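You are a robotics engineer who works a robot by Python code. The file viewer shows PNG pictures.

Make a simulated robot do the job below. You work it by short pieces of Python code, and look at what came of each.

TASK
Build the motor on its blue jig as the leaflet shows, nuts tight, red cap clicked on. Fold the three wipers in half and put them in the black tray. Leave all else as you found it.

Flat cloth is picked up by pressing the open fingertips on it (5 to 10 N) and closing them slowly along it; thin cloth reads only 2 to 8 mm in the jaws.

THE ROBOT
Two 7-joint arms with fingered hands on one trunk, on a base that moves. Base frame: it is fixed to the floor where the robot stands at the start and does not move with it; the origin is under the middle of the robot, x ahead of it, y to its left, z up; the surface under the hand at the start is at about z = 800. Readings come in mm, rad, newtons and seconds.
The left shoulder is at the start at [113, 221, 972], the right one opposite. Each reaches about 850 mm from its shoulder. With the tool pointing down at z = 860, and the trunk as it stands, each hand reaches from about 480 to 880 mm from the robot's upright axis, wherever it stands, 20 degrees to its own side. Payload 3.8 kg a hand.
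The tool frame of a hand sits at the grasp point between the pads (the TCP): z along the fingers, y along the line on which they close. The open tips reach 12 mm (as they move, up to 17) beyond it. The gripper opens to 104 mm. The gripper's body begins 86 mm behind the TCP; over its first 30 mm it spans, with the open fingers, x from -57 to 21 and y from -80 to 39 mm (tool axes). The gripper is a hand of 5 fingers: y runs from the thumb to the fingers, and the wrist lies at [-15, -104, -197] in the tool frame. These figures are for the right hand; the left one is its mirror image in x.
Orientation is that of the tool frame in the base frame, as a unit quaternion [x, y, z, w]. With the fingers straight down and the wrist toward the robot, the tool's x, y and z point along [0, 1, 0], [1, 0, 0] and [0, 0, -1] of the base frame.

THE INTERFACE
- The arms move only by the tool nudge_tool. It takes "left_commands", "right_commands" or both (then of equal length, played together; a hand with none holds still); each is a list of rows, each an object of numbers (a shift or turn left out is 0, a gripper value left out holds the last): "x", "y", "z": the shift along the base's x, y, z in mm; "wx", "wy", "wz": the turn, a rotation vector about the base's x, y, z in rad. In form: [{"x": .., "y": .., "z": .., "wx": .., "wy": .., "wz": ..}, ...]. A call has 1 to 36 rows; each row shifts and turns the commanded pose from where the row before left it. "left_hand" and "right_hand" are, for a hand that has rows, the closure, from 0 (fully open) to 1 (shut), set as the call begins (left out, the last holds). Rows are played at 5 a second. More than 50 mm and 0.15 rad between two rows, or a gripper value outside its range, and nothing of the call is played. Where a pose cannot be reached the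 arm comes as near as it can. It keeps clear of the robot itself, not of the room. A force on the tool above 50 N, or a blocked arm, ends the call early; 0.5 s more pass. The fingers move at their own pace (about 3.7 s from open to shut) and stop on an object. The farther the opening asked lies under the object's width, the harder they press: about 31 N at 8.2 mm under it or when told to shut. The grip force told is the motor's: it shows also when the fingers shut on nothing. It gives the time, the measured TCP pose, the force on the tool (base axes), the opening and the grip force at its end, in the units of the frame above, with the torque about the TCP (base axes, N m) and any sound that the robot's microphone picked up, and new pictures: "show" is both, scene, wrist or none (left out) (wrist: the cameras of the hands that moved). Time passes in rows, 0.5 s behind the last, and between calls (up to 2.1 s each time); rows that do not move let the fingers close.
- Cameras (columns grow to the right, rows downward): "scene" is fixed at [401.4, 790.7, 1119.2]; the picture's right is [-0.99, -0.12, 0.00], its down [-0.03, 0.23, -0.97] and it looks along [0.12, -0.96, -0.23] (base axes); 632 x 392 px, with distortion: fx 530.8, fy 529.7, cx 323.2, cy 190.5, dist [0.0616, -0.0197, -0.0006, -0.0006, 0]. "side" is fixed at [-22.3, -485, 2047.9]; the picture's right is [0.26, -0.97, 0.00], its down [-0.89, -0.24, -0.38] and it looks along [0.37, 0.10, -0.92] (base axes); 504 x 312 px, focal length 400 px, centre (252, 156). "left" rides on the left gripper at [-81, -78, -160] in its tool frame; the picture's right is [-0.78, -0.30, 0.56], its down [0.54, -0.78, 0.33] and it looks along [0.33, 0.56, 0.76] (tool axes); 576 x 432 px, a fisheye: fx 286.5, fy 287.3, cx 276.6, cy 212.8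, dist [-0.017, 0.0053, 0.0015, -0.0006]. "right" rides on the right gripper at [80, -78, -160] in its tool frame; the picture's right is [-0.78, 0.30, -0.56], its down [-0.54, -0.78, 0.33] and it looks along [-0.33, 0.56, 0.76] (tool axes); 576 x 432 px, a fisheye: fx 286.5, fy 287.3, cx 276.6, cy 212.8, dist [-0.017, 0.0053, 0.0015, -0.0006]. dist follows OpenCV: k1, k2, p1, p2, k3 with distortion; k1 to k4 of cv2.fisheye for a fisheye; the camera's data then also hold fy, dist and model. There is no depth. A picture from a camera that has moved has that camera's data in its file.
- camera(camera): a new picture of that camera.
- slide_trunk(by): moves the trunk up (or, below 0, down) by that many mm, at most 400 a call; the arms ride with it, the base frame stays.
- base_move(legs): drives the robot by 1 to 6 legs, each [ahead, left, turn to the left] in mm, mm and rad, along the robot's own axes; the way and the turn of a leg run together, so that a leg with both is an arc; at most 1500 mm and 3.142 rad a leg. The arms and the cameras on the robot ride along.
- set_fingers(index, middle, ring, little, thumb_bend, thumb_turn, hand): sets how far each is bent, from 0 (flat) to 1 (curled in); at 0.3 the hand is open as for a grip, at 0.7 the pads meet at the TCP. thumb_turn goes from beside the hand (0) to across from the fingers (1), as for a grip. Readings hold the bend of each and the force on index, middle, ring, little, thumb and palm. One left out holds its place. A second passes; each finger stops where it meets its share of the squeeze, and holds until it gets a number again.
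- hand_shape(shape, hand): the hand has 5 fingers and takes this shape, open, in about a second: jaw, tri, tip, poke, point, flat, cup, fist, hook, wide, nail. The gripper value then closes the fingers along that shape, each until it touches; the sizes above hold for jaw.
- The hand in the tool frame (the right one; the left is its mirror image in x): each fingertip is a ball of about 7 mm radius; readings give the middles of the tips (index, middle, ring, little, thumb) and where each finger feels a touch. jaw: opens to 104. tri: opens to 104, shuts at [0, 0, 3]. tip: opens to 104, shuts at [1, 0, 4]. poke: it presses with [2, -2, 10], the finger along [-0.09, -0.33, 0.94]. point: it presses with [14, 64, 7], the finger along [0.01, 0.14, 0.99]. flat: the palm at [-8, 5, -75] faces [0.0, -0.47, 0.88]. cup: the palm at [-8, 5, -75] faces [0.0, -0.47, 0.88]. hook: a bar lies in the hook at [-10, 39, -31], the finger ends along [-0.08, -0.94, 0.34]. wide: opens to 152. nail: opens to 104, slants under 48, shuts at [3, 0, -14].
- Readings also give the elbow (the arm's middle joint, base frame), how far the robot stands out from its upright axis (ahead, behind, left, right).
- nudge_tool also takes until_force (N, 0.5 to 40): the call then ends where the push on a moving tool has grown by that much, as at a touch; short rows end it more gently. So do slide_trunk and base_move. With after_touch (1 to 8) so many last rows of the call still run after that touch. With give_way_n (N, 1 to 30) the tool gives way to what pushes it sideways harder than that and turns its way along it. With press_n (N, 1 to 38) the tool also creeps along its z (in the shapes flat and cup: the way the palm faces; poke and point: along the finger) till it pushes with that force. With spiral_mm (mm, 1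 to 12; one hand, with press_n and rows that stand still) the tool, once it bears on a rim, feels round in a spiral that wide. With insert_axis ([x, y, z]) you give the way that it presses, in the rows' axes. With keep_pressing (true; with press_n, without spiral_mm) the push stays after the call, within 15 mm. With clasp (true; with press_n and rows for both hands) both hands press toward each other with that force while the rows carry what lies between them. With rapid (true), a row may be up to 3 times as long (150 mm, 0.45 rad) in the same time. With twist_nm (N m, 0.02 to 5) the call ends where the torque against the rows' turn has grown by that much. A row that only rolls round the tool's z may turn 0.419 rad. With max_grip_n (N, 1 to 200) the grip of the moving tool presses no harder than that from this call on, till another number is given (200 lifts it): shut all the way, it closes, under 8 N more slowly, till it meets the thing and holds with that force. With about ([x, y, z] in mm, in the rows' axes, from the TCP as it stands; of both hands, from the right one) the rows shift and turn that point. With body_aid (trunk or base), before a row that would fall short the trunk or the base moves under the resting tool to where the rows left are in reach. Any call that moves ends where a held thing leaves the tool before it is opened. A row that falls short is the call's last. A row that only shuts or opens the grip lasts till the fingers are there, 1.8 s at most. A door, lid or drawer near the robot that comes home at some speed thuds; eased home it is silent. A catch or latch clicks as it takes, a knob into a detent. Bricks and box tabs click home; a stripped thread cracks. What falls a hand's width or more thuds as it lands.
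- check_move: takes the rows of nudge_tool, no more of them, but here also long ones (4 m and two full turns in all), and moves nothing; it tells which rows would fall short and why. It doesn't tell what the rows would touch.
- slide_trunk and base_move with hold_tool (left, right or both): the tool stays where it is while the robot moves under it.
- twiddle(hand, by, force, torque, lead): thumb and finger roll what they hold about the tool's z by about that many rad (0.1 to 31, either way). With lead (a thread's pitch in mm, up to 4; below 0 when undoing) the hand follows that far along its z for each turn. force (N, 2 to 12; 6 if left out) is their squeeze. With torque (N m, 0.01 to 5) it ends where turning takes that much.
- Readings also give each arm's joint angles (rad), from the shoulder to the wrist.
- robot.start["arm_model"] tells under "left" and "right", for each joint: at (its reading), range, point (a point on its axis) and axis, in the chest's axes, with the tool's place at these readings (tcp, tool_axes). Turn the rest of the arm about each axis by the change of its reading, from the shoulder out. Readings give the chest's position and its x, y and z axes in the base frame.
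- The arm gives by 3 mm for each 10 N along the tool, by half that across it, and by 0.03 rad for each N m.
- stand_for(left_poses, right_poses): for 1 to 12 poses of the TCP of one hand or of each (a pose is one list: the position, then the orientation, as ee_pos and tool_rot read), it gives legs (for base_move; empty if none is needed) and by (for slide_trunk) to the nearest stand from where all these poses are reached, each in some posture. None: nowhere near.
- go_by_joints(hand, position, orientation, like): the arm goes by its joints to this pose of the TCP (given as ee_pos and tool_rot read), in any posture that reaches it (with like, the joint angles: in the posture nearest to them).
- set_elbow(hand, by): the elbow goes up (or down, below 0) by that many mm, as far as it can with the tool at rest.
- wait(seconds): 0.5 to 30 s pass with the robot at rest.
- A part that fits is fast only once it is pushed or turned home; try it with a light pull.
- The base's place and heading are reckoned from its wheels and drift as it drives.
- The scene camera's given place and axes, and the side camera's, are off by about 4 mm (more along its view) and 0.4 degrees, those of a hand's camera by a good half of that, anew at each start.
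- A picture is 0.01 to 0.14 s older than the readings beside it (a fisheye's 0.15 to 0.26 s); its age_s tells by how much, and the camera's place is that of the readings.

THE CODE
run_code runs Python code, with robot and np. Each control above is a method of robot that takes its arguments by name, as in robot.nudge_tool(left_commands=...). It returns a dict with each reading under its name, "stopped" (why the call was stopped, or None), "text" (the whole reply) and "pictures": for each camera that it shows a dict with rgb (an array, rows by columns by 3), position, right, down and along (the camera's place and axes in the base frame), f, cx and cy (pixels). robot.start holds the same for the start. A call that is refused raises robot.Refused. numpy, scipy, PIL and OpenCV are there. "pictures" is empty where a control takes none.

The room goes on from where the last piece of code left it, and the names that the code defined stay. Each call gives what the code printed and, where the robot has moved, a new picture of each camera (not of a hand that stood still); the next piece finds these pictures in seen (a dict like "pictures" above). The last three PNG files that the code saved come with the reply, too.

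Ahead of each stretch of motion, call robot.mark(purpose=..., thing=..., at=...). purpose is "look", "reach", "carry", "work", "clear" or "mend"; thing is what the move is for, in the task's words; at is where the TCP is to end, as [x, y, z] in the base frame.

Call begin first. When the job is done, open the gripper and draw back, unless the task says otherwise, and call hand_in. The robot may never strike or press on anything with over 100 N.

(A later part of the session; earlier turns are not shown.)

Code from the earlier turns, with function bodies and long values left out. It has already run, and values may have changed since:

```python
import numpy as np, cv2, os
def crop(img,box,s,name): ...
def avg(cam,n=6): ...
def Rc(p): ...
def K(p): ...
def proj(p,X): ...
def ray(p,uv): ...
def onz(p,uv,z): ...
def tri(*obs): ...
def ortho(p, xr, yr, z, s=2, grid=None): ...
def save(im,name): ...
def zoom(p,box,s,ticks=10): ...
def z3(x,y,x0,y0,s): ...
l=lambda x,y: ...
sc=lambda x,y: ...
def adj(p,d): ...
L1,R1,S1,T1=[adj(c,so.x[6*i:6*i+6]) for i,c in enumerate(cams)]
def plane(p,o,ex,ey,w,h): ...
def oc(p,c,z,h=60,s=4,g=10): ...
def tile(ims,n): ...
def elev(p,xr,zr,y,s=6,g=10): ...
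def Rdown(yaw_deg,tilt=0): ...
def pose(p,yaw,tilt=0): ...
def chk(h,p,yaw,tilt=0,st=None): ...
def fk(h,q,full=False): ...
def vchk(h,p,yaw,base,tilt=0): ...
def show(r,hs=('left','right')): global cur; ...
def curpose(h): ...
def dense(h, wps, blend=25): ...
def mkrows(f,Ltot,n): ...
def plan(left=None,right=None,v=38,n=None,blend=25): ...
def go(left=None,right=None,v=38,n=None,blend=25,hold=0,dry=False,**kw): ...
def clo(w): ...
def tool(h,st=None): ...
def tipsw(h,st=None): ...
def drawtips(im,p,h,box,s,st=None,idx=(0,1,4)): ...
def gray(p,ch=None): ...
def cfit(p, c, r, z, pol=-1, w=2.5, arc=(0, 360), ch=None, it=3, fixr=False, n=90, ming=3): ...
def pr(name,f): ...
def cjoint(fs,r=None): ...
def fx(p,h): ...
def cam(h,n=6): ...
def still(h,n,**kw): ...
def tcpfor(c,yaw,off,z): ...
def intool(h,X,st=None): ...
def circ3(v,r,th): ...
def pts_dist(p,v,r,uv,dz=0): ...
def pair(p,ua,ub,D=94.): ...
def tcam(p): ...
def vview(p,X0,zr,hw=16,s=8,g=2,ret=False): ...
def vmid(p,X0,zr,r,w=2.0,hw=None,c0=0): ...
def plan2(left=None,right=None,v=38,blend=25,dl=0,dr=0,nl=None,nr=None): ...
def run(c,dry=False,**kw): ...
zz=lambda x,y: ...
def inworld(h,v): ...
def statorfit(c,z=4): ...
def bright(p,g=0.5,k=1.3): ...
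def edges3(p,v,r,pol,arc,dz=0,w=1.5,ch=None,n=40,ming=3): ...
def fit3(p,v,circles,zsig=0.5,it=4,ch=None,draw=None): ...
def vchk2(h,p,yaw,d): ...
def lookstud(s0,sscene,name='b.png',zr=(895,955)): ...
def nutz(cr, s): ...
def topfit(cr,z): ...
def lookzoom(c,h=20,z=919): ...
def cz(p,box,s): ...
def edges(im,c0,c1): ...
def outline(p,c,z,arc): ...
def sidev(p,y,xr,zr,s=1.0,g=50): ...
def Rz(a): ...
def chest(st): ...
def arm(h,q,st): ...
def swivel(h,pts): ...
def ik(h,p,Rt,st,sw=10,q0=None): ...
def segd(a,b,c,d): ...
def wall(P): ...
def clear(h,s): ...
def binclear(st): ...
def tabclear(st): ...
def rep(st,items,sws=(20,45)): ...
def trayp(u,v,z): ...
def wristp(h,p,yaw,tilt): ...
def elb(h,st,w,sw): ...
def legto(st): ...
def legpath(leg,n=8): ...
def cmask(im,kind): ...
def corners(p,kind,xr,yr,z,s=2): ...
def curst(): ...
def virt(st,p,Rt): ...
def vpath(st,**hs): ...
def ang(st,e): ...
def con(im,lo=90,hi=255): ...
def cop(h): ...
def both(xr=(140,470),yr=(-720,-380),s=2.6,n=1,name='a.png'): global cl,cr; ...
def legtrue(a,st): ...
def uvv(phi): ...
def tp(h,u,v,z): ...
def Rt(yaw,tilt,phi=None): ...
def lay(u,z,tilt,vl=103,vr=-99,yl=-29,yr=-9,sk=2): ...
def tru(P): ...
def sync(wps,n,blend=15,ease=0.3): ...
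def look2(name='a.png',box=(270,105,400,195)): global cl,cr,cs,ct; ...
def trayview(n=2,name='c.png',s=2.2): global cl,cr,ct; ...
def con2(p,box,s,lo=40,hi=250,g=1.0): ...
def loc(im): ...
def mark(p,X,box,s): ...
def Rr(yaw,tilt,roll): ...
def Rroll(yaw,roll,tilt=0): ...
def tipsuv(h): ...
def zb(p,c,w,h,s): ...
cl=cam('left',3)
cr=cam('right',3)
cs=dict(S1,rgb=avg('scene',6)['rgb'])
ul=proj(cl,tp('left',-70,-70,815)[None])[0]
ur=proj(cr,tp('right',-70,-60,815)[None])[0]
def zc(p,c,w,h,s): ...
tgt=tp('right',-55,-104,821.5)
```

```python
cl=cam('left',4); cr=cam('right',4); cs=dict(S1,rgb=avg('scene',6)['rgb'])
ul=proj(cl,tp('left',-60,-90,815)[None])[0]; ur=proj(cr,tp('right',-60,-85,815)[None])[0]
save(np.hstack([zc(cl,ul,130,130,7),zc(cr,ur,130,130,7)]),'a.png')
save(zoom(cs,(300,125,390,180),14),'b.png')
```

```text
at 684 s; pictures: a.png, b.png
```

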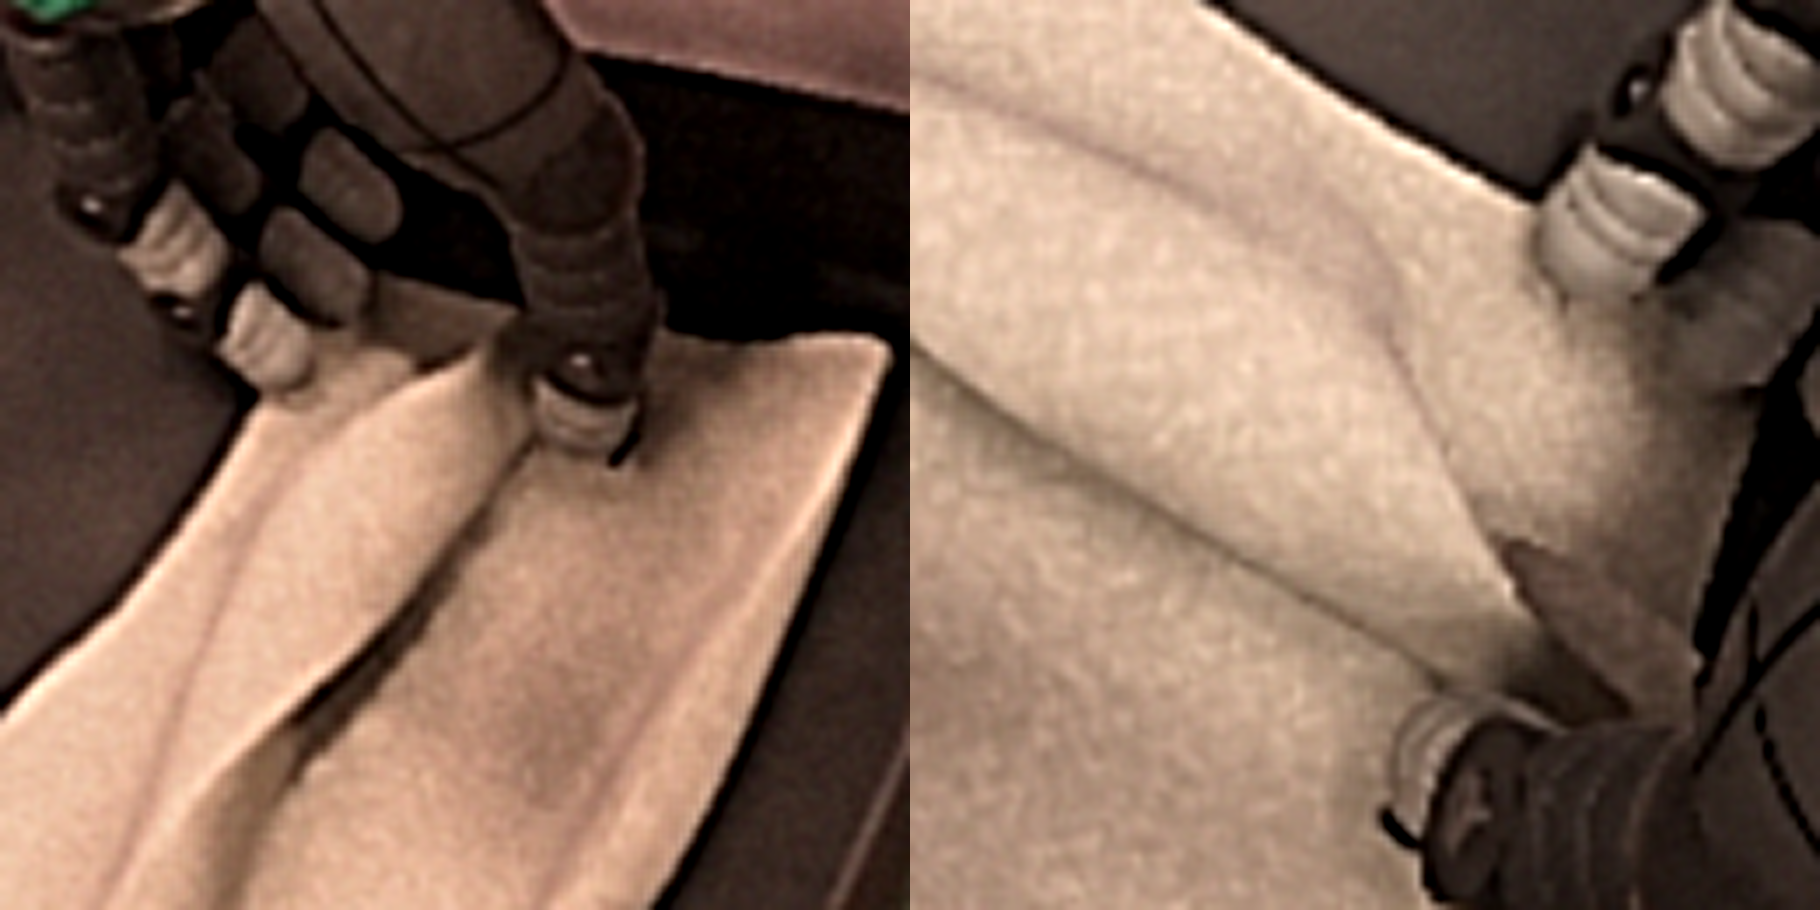

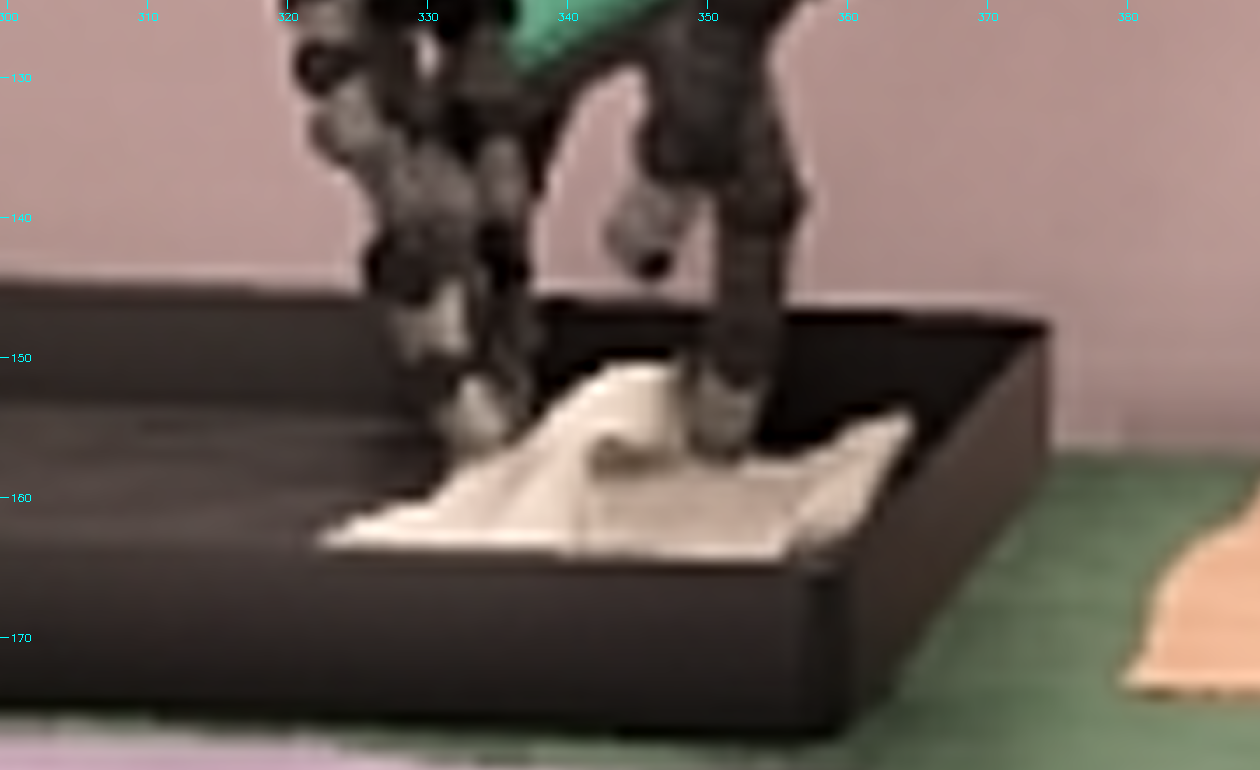

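```python
robot.mark(purpose='mend',thing='white wiper',at=tp('right',-70,-103,824).round(0).tolist())
go(right=[(tp('right',-70,-103,824),Rt(-11,0))],n=6,hold=2,right_hand=1.0,max_grip_n=6)
print(tipsuv('right'))
trayview(2)
```

```text
t 685.7 stopped: None
right [ 522.3 -964.   825.8] yaw -11.0 z [-0.004  0.005 -1.   ] F [-0.2, -0.1, 0.2] M [0.03, -0.01, 0.0] w 0.0 g 5.6 [0.0, 0.0, 0.0, 0.0, 0.0, 0.1]
  | left_mean force: [-0.34, 0.22, -0.07]
  | right_mean force: [-0.22, -0.05, 0.17]
  | right joints allow a turn about the tool's z of: [1.047, -0.349]
[[-65.4, -96.7, 820.5], [-78.7, -101.8, 822.7]]
at 686 s; pictures: scene, right, side, c.png
```

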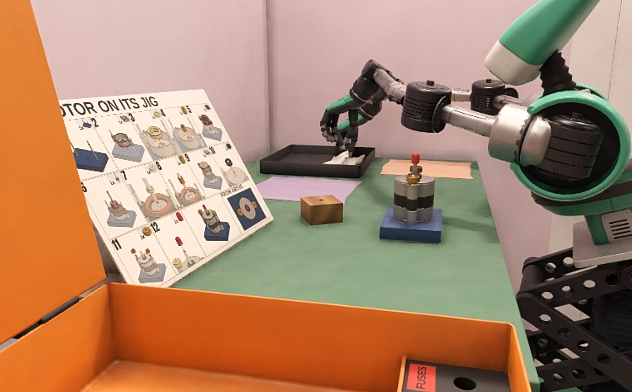

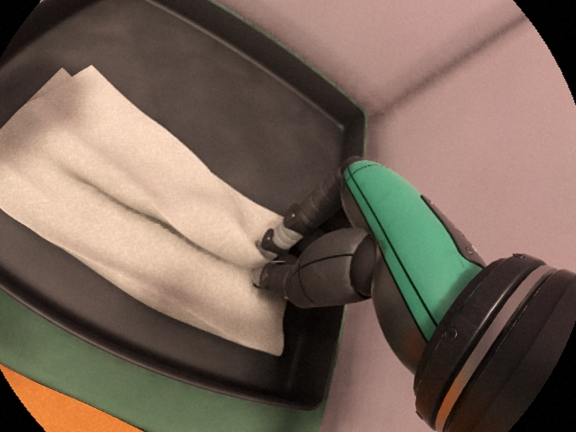

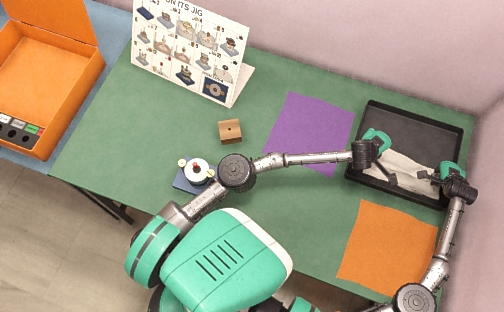

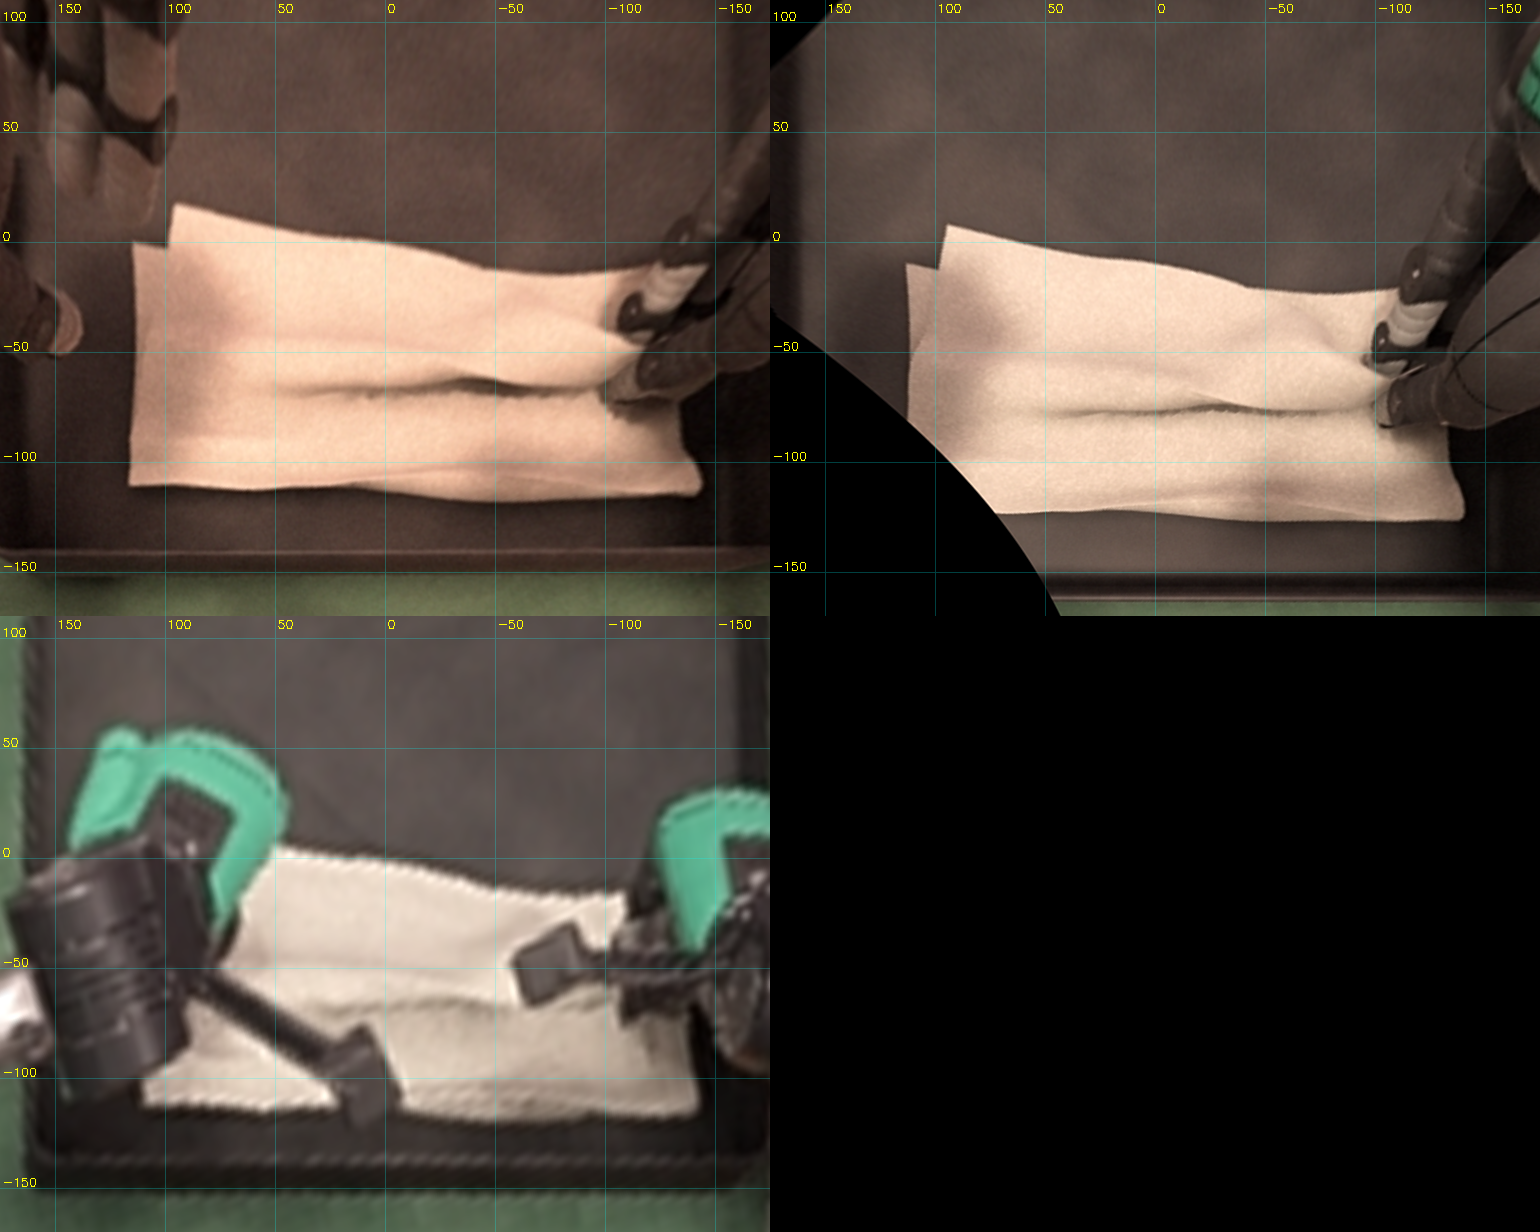

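```python
tgt=tp('right',-27,-104,826)
robot.mark(purpose='mend',thing='white wiper',at=tgt.round(0).tolist())
go(right=[(tp('right',-60,-103,832),Rt(-11,2)),(tp('right',-38,-104,832),Rt(-12,6)),(tgt,Rt(-12,7))],n=7,blend=8)
print(tipsuv('right'))
trayview(2)
ul=proj(cl,tp('left',-40,-90,815)[None])[0]; ur=proj(cr,tp('right',-40,-85,815)[None])[0]
save(np.hstack([zc(cl,ul,130,130,7),zc(cr,ur,130,130,7)]),'a.png')
```

```text
t 687.5 stopped: None
right [ 564.3 -971.1  829.2] yaw -11.7 z [ 0.124 -0.02  -0.992] F [-0.1, 0.5, 1.1] M [-0.04, 0.01, -0.03] w 0.0 g 6.1 [0.1, 0.0, 0.1, 0.0, 0.1, 0.0]
  | right joints allow a turn about the tool's z of: [0.873, -0.175]
[[-22.6, -97.7, 825.7], [-36.1, -103.5, 823.5]]
at 688 s; pictures: scene, right, side, c.png, a.png
```

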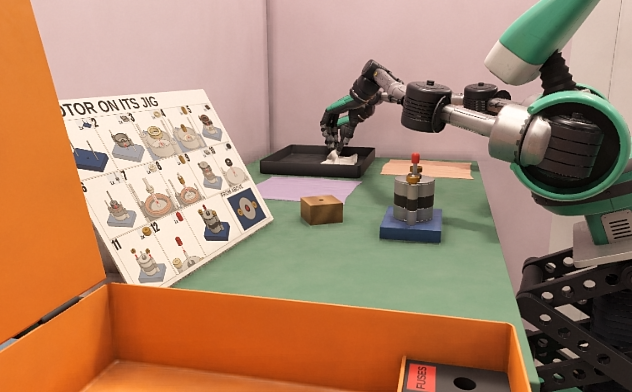

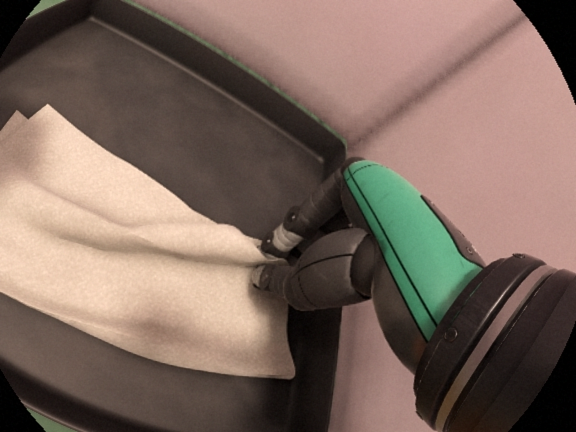

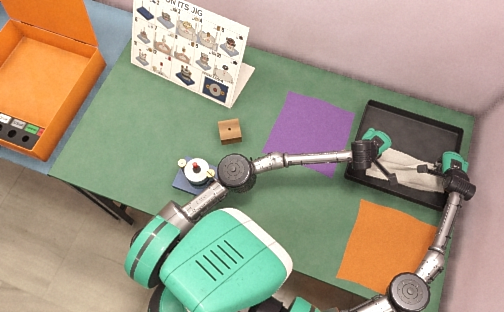

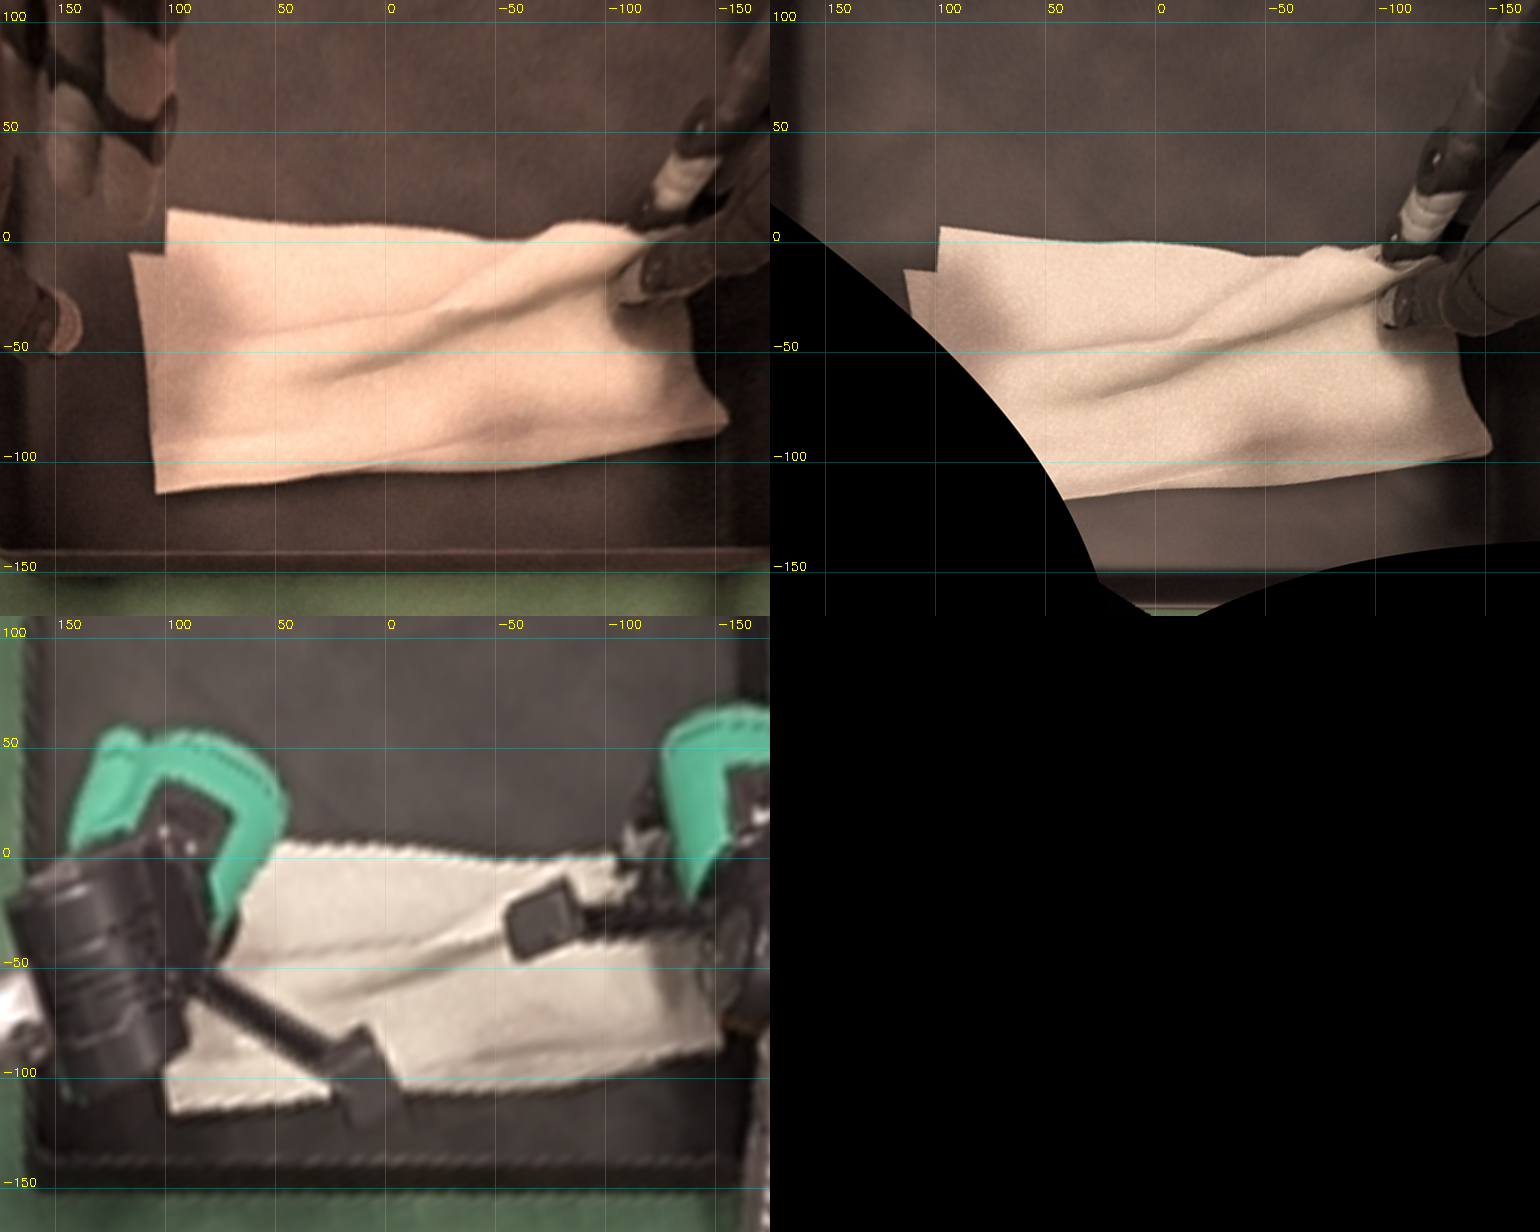

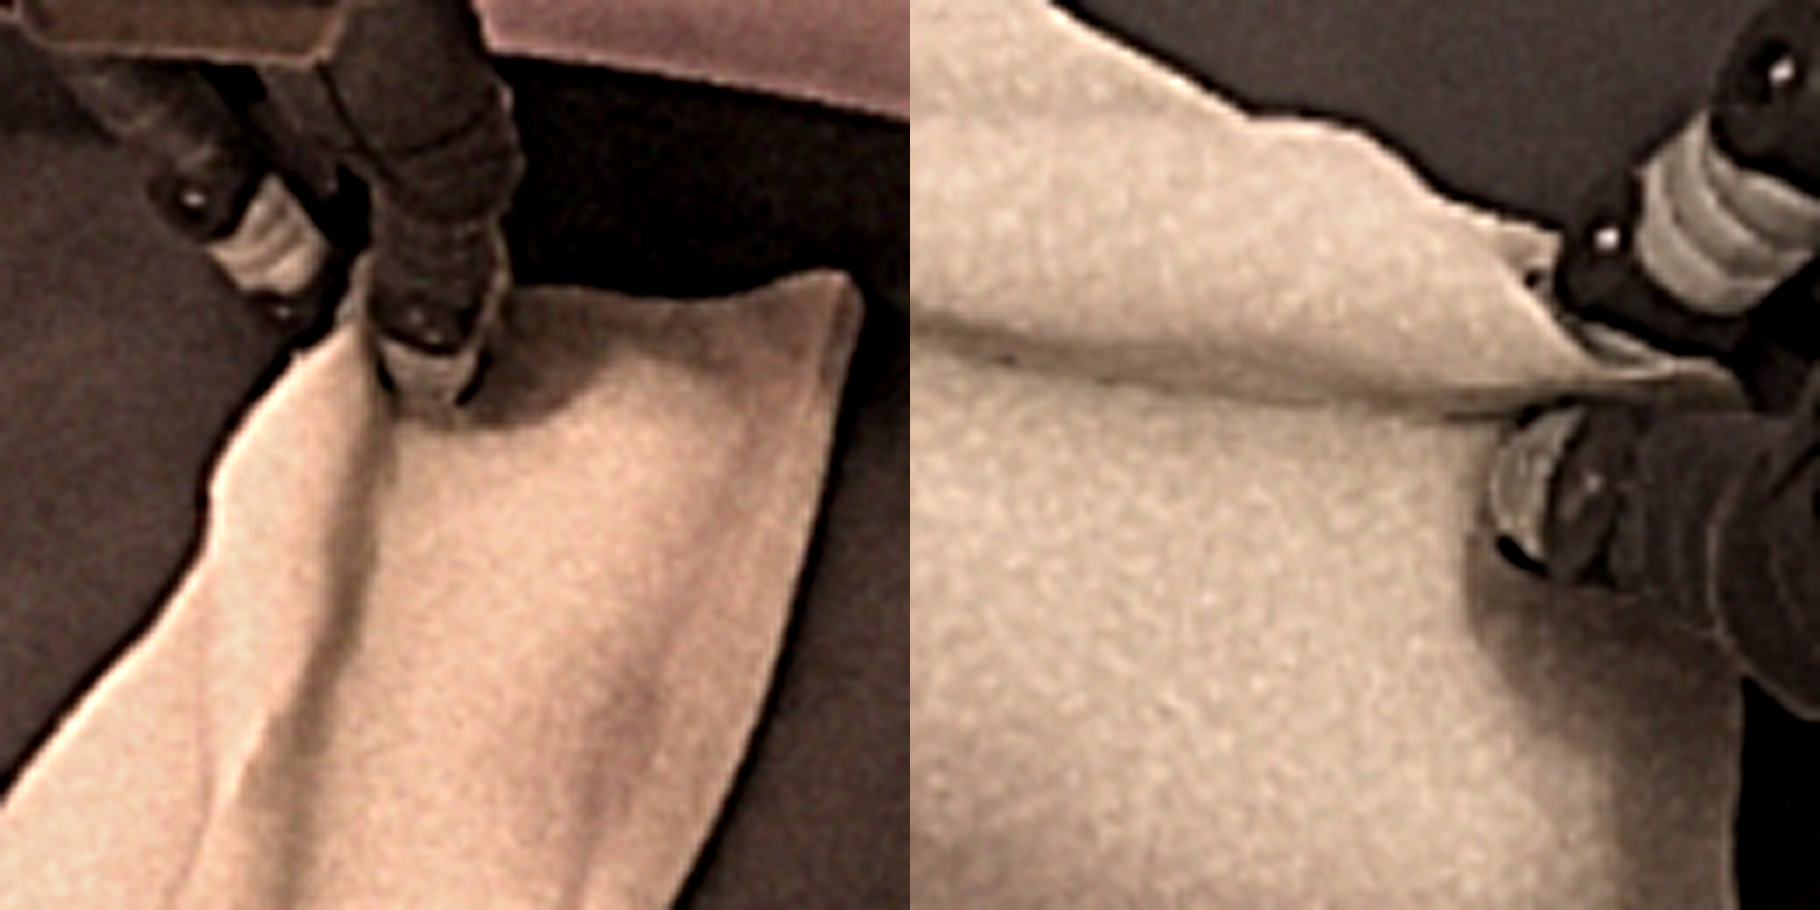

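```python
tgt=tp('right',-28,-101,838)
robot.mark(purpose='mend',thing='white wiper',at=tgt.round(0).tolist())
go(right=[(tp('right',-44,-101,838),Rt(-12,7))],n=3)
go(right=[(tgt,Rt(-12,9))],n=5,right_hand=clo(36))
print(tipsuv('right'))
trayview(2)
ul=proj(cl,tp('left',-40,-90,815)[None])[0]; ur=proj(cr,tp('right',-40,-85,815)[None])[0]
save(np.hstack([zc(cl,ul,130,130,7),zc(cr,ur,130,130,7)]),'a.png')
```

```text
t 688.5 stopped: None
right [ 548.3 -965.3  839.1] yaw -11.9 z [ 0.124 -0.013 -0.992] F [-0.4, 0.4, 0.0] M [-0.04, -0.05, -0.05] w 0.0 g 6.3 [0.0, 0.0, 0.0, 0.1, 0.0, 0.1]
  | right joints allow a turn about the tool's z of: [1.047, -0.524]
t 689.7 stopped: None
right [ 563.6 -967.6  839.5] yaw -12.3 z [ 0.151 -0.022 -0.988] F [-0.5, 0.2, -0.1] M [-0.04, -0.07, -0.03] w 37.3 g 0.0 [0.0, 0.1, 0.1, 0.0, 0.0, 0.0]
  | right joints allow a turn about the tool's z of: [0.873, -0.349]
[[-2.8, -97.1, 839.7], [-52.6, -99.5, 833.2]]
at 690 s; pictures: scene, right, side, c.png, a.png
```

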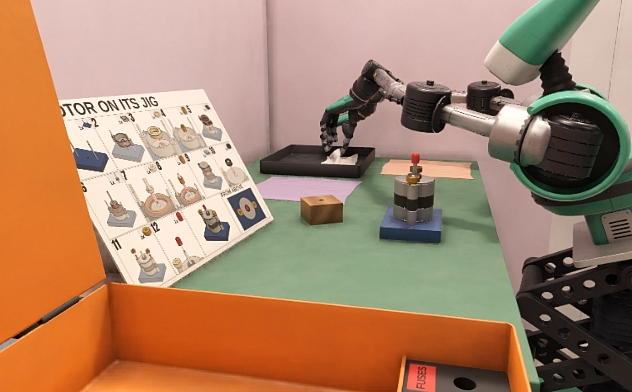

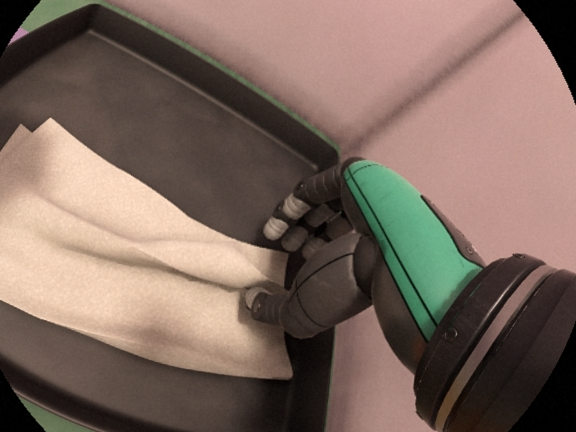

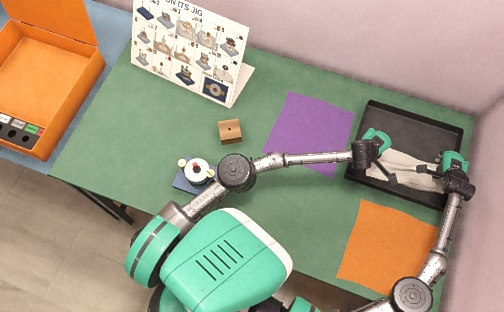

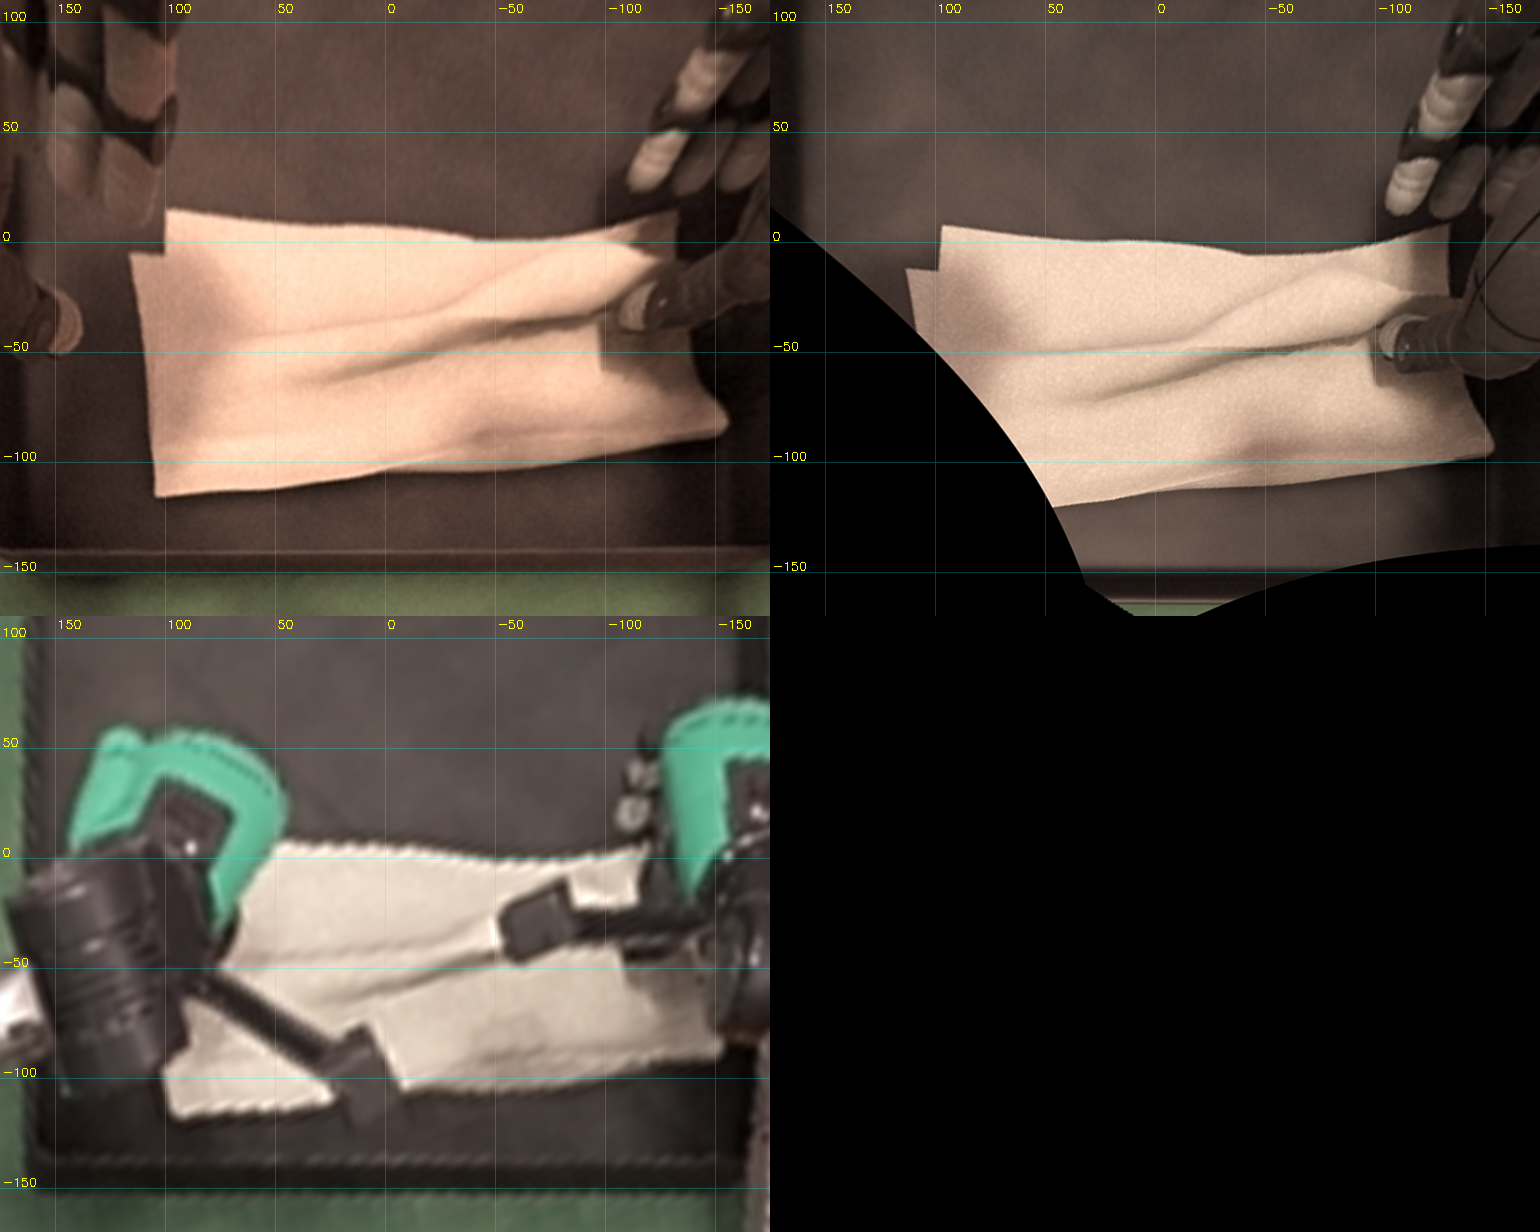

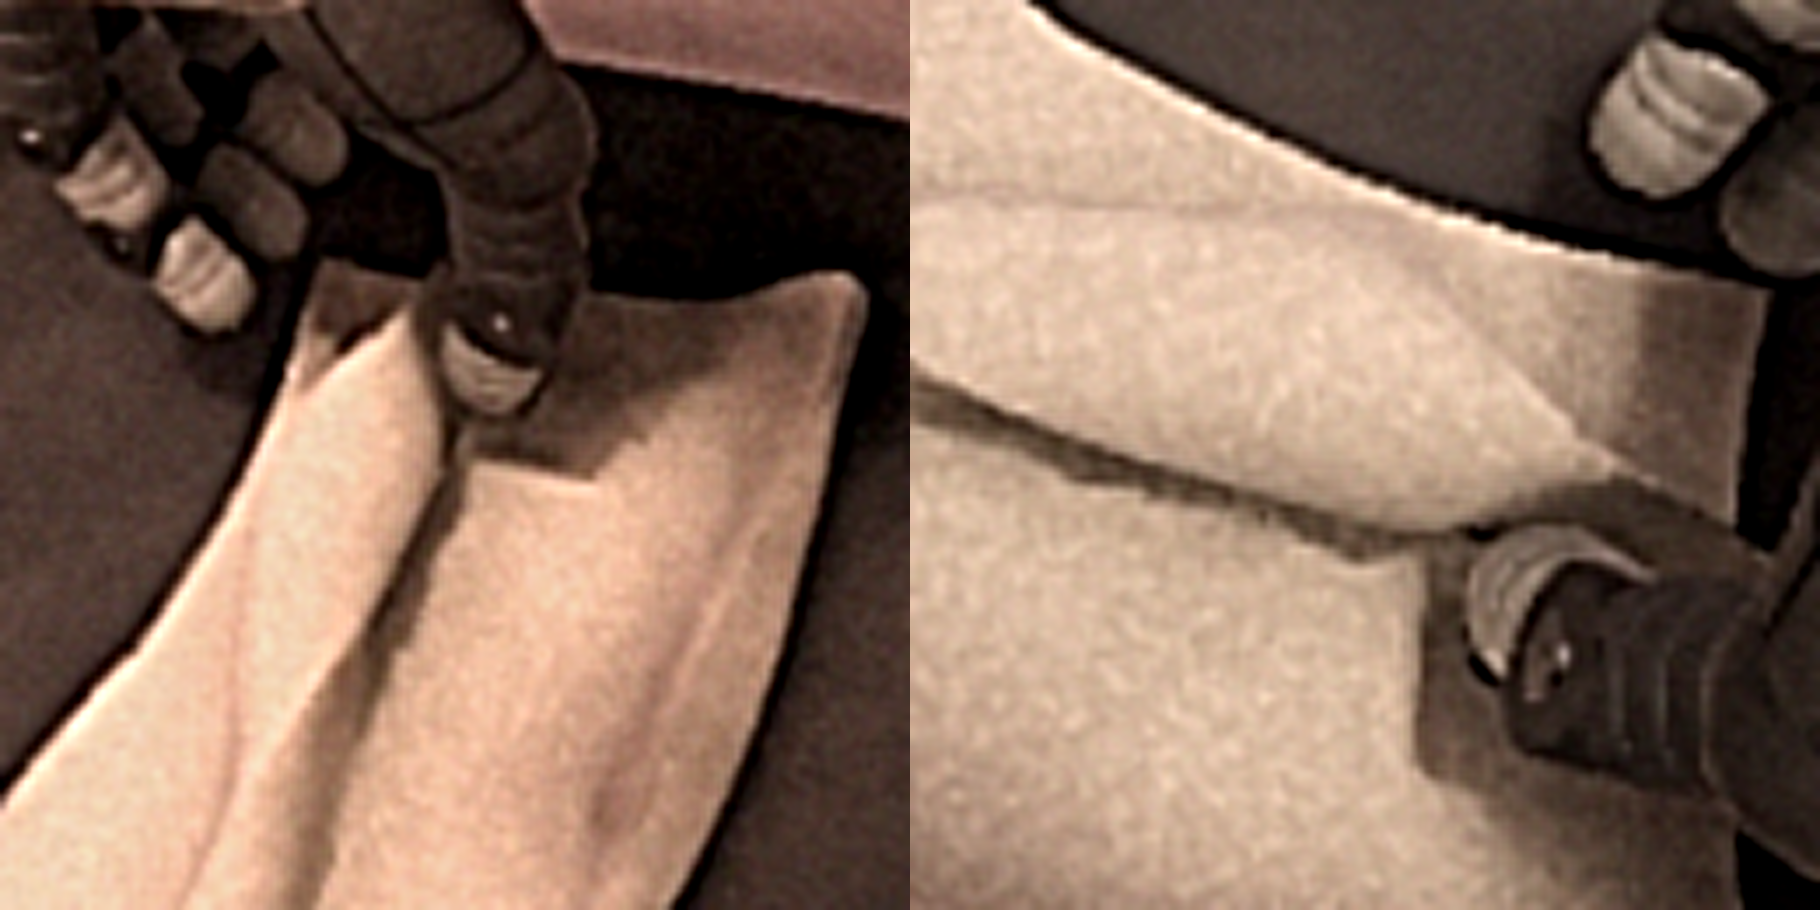

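```python
def unz(c,w,h,s,q): return np.array([int(max(0,c[0]-w/2))+(q[0]+.5)/s-.5,int(max(0,c[1]-h/2))+(q[1]+.5)/s-.5])
cl=cam('left',6); cr=cam('right',6); cs=dict(S1,rgb=avg('scene',8)['rgb'])
ul=proj(cl,tp('left',-30,-105,820)[None])[0]; ur=proj(cr,tp('right',-30,-100,820)[None])[0]
save(np.hstack([zc(cl,ul,75,75,12),zc(cr,ur,75,75,12)]),'a.png')
save(zoom(cs,(310,135,375,172),20),'b.png')
```

```text
at 690 s; pictures: a.png, b.png
```

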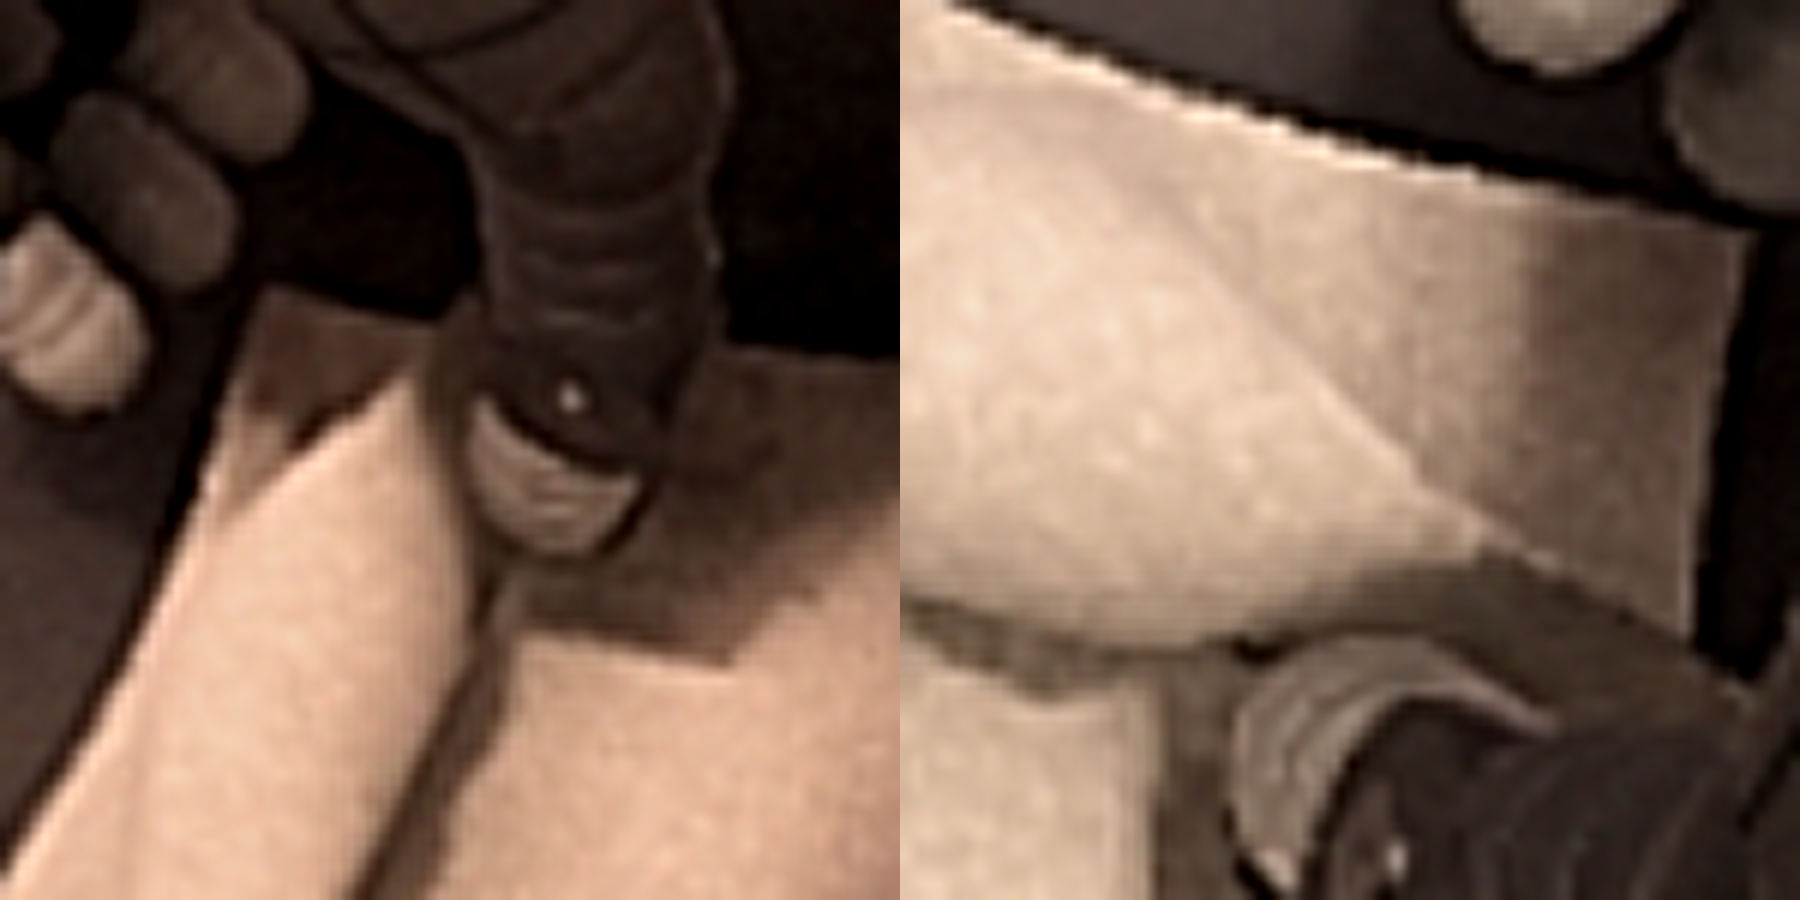

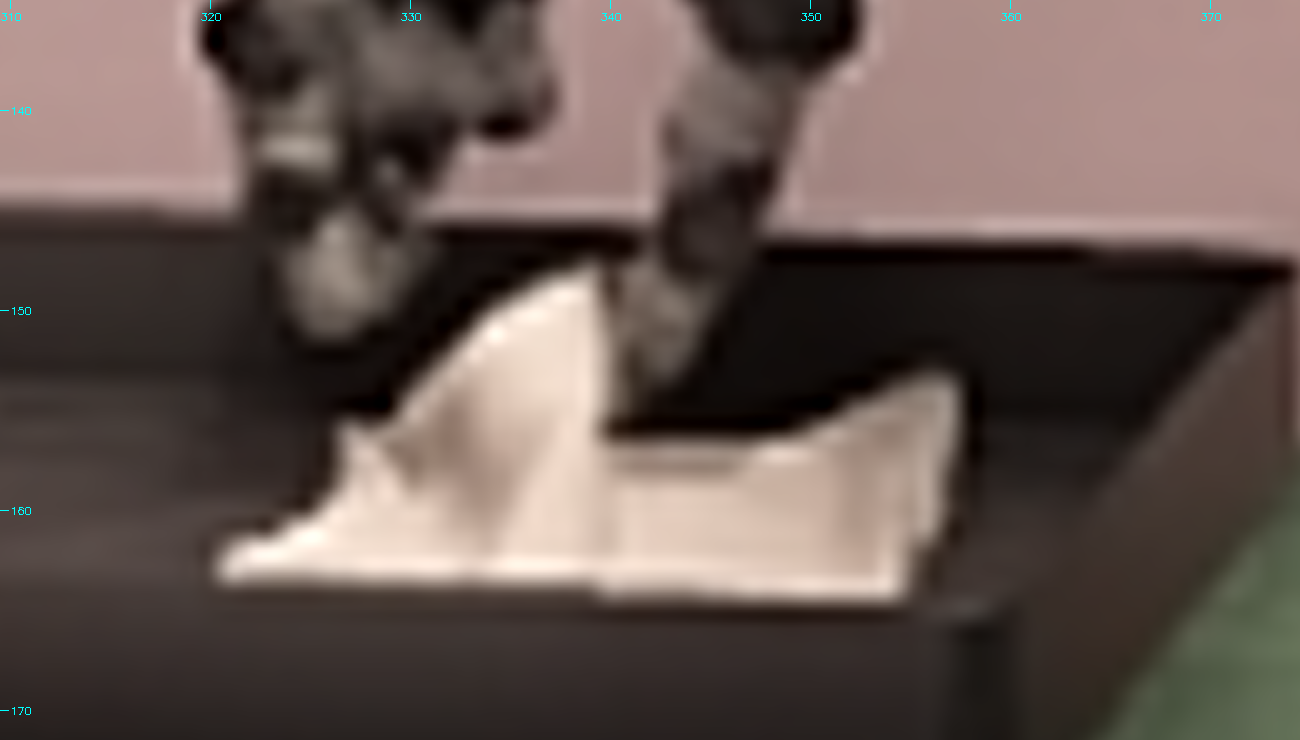

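```python
tgt=tp('right',8,-108,834.5)
robot.mark(purpose='mend',thing='white wiper',at=tgt.round(0).tolist())
go(right=[(tp('right',-22,-108,833.5),Rt(-12,14)),(tp('right',-6,-108,833.5),Rt(-12,21)),(tgt,Rt(-12,26))],n=8,blend=8)
print(tipsuv('right'))
trayview(2)
cs=dict(S1,rgb=avg('scene',6)['rgb']); save(zoom(cs,(305,135,375,172),18),'b.png')
ul=proj(cl,tp('left',-20,-100,815)[None])[0]; ur=proj(cr,tp('right',-20,-95,815)[None])[0]
save(np.hstack([zc(cl,ul,110,110,8),zc(cr,ur,110,110,8)]),'a.png')
```

```text
t 691.8 stopped: None
right [ 598.3 -978.8  836.9] yaw -12.4 z [ 0.433 -0.055 -0.899] F [-0.3, 0.3, 0.1] M [-0.03, -0.02, -0.05] w 37.3 g 0.1 [0.1, 0.1, 0.0, 0.0, 0.0, 0.0]
  | right joints allow a turn about the tool's z of: [0.0, 0.0]
[[31.9, -103.5, 844.6], [-13.8, -106.1, 823.7]]
at 692 s; pictures: scene, right, side, c.png, b.png, a.png
```

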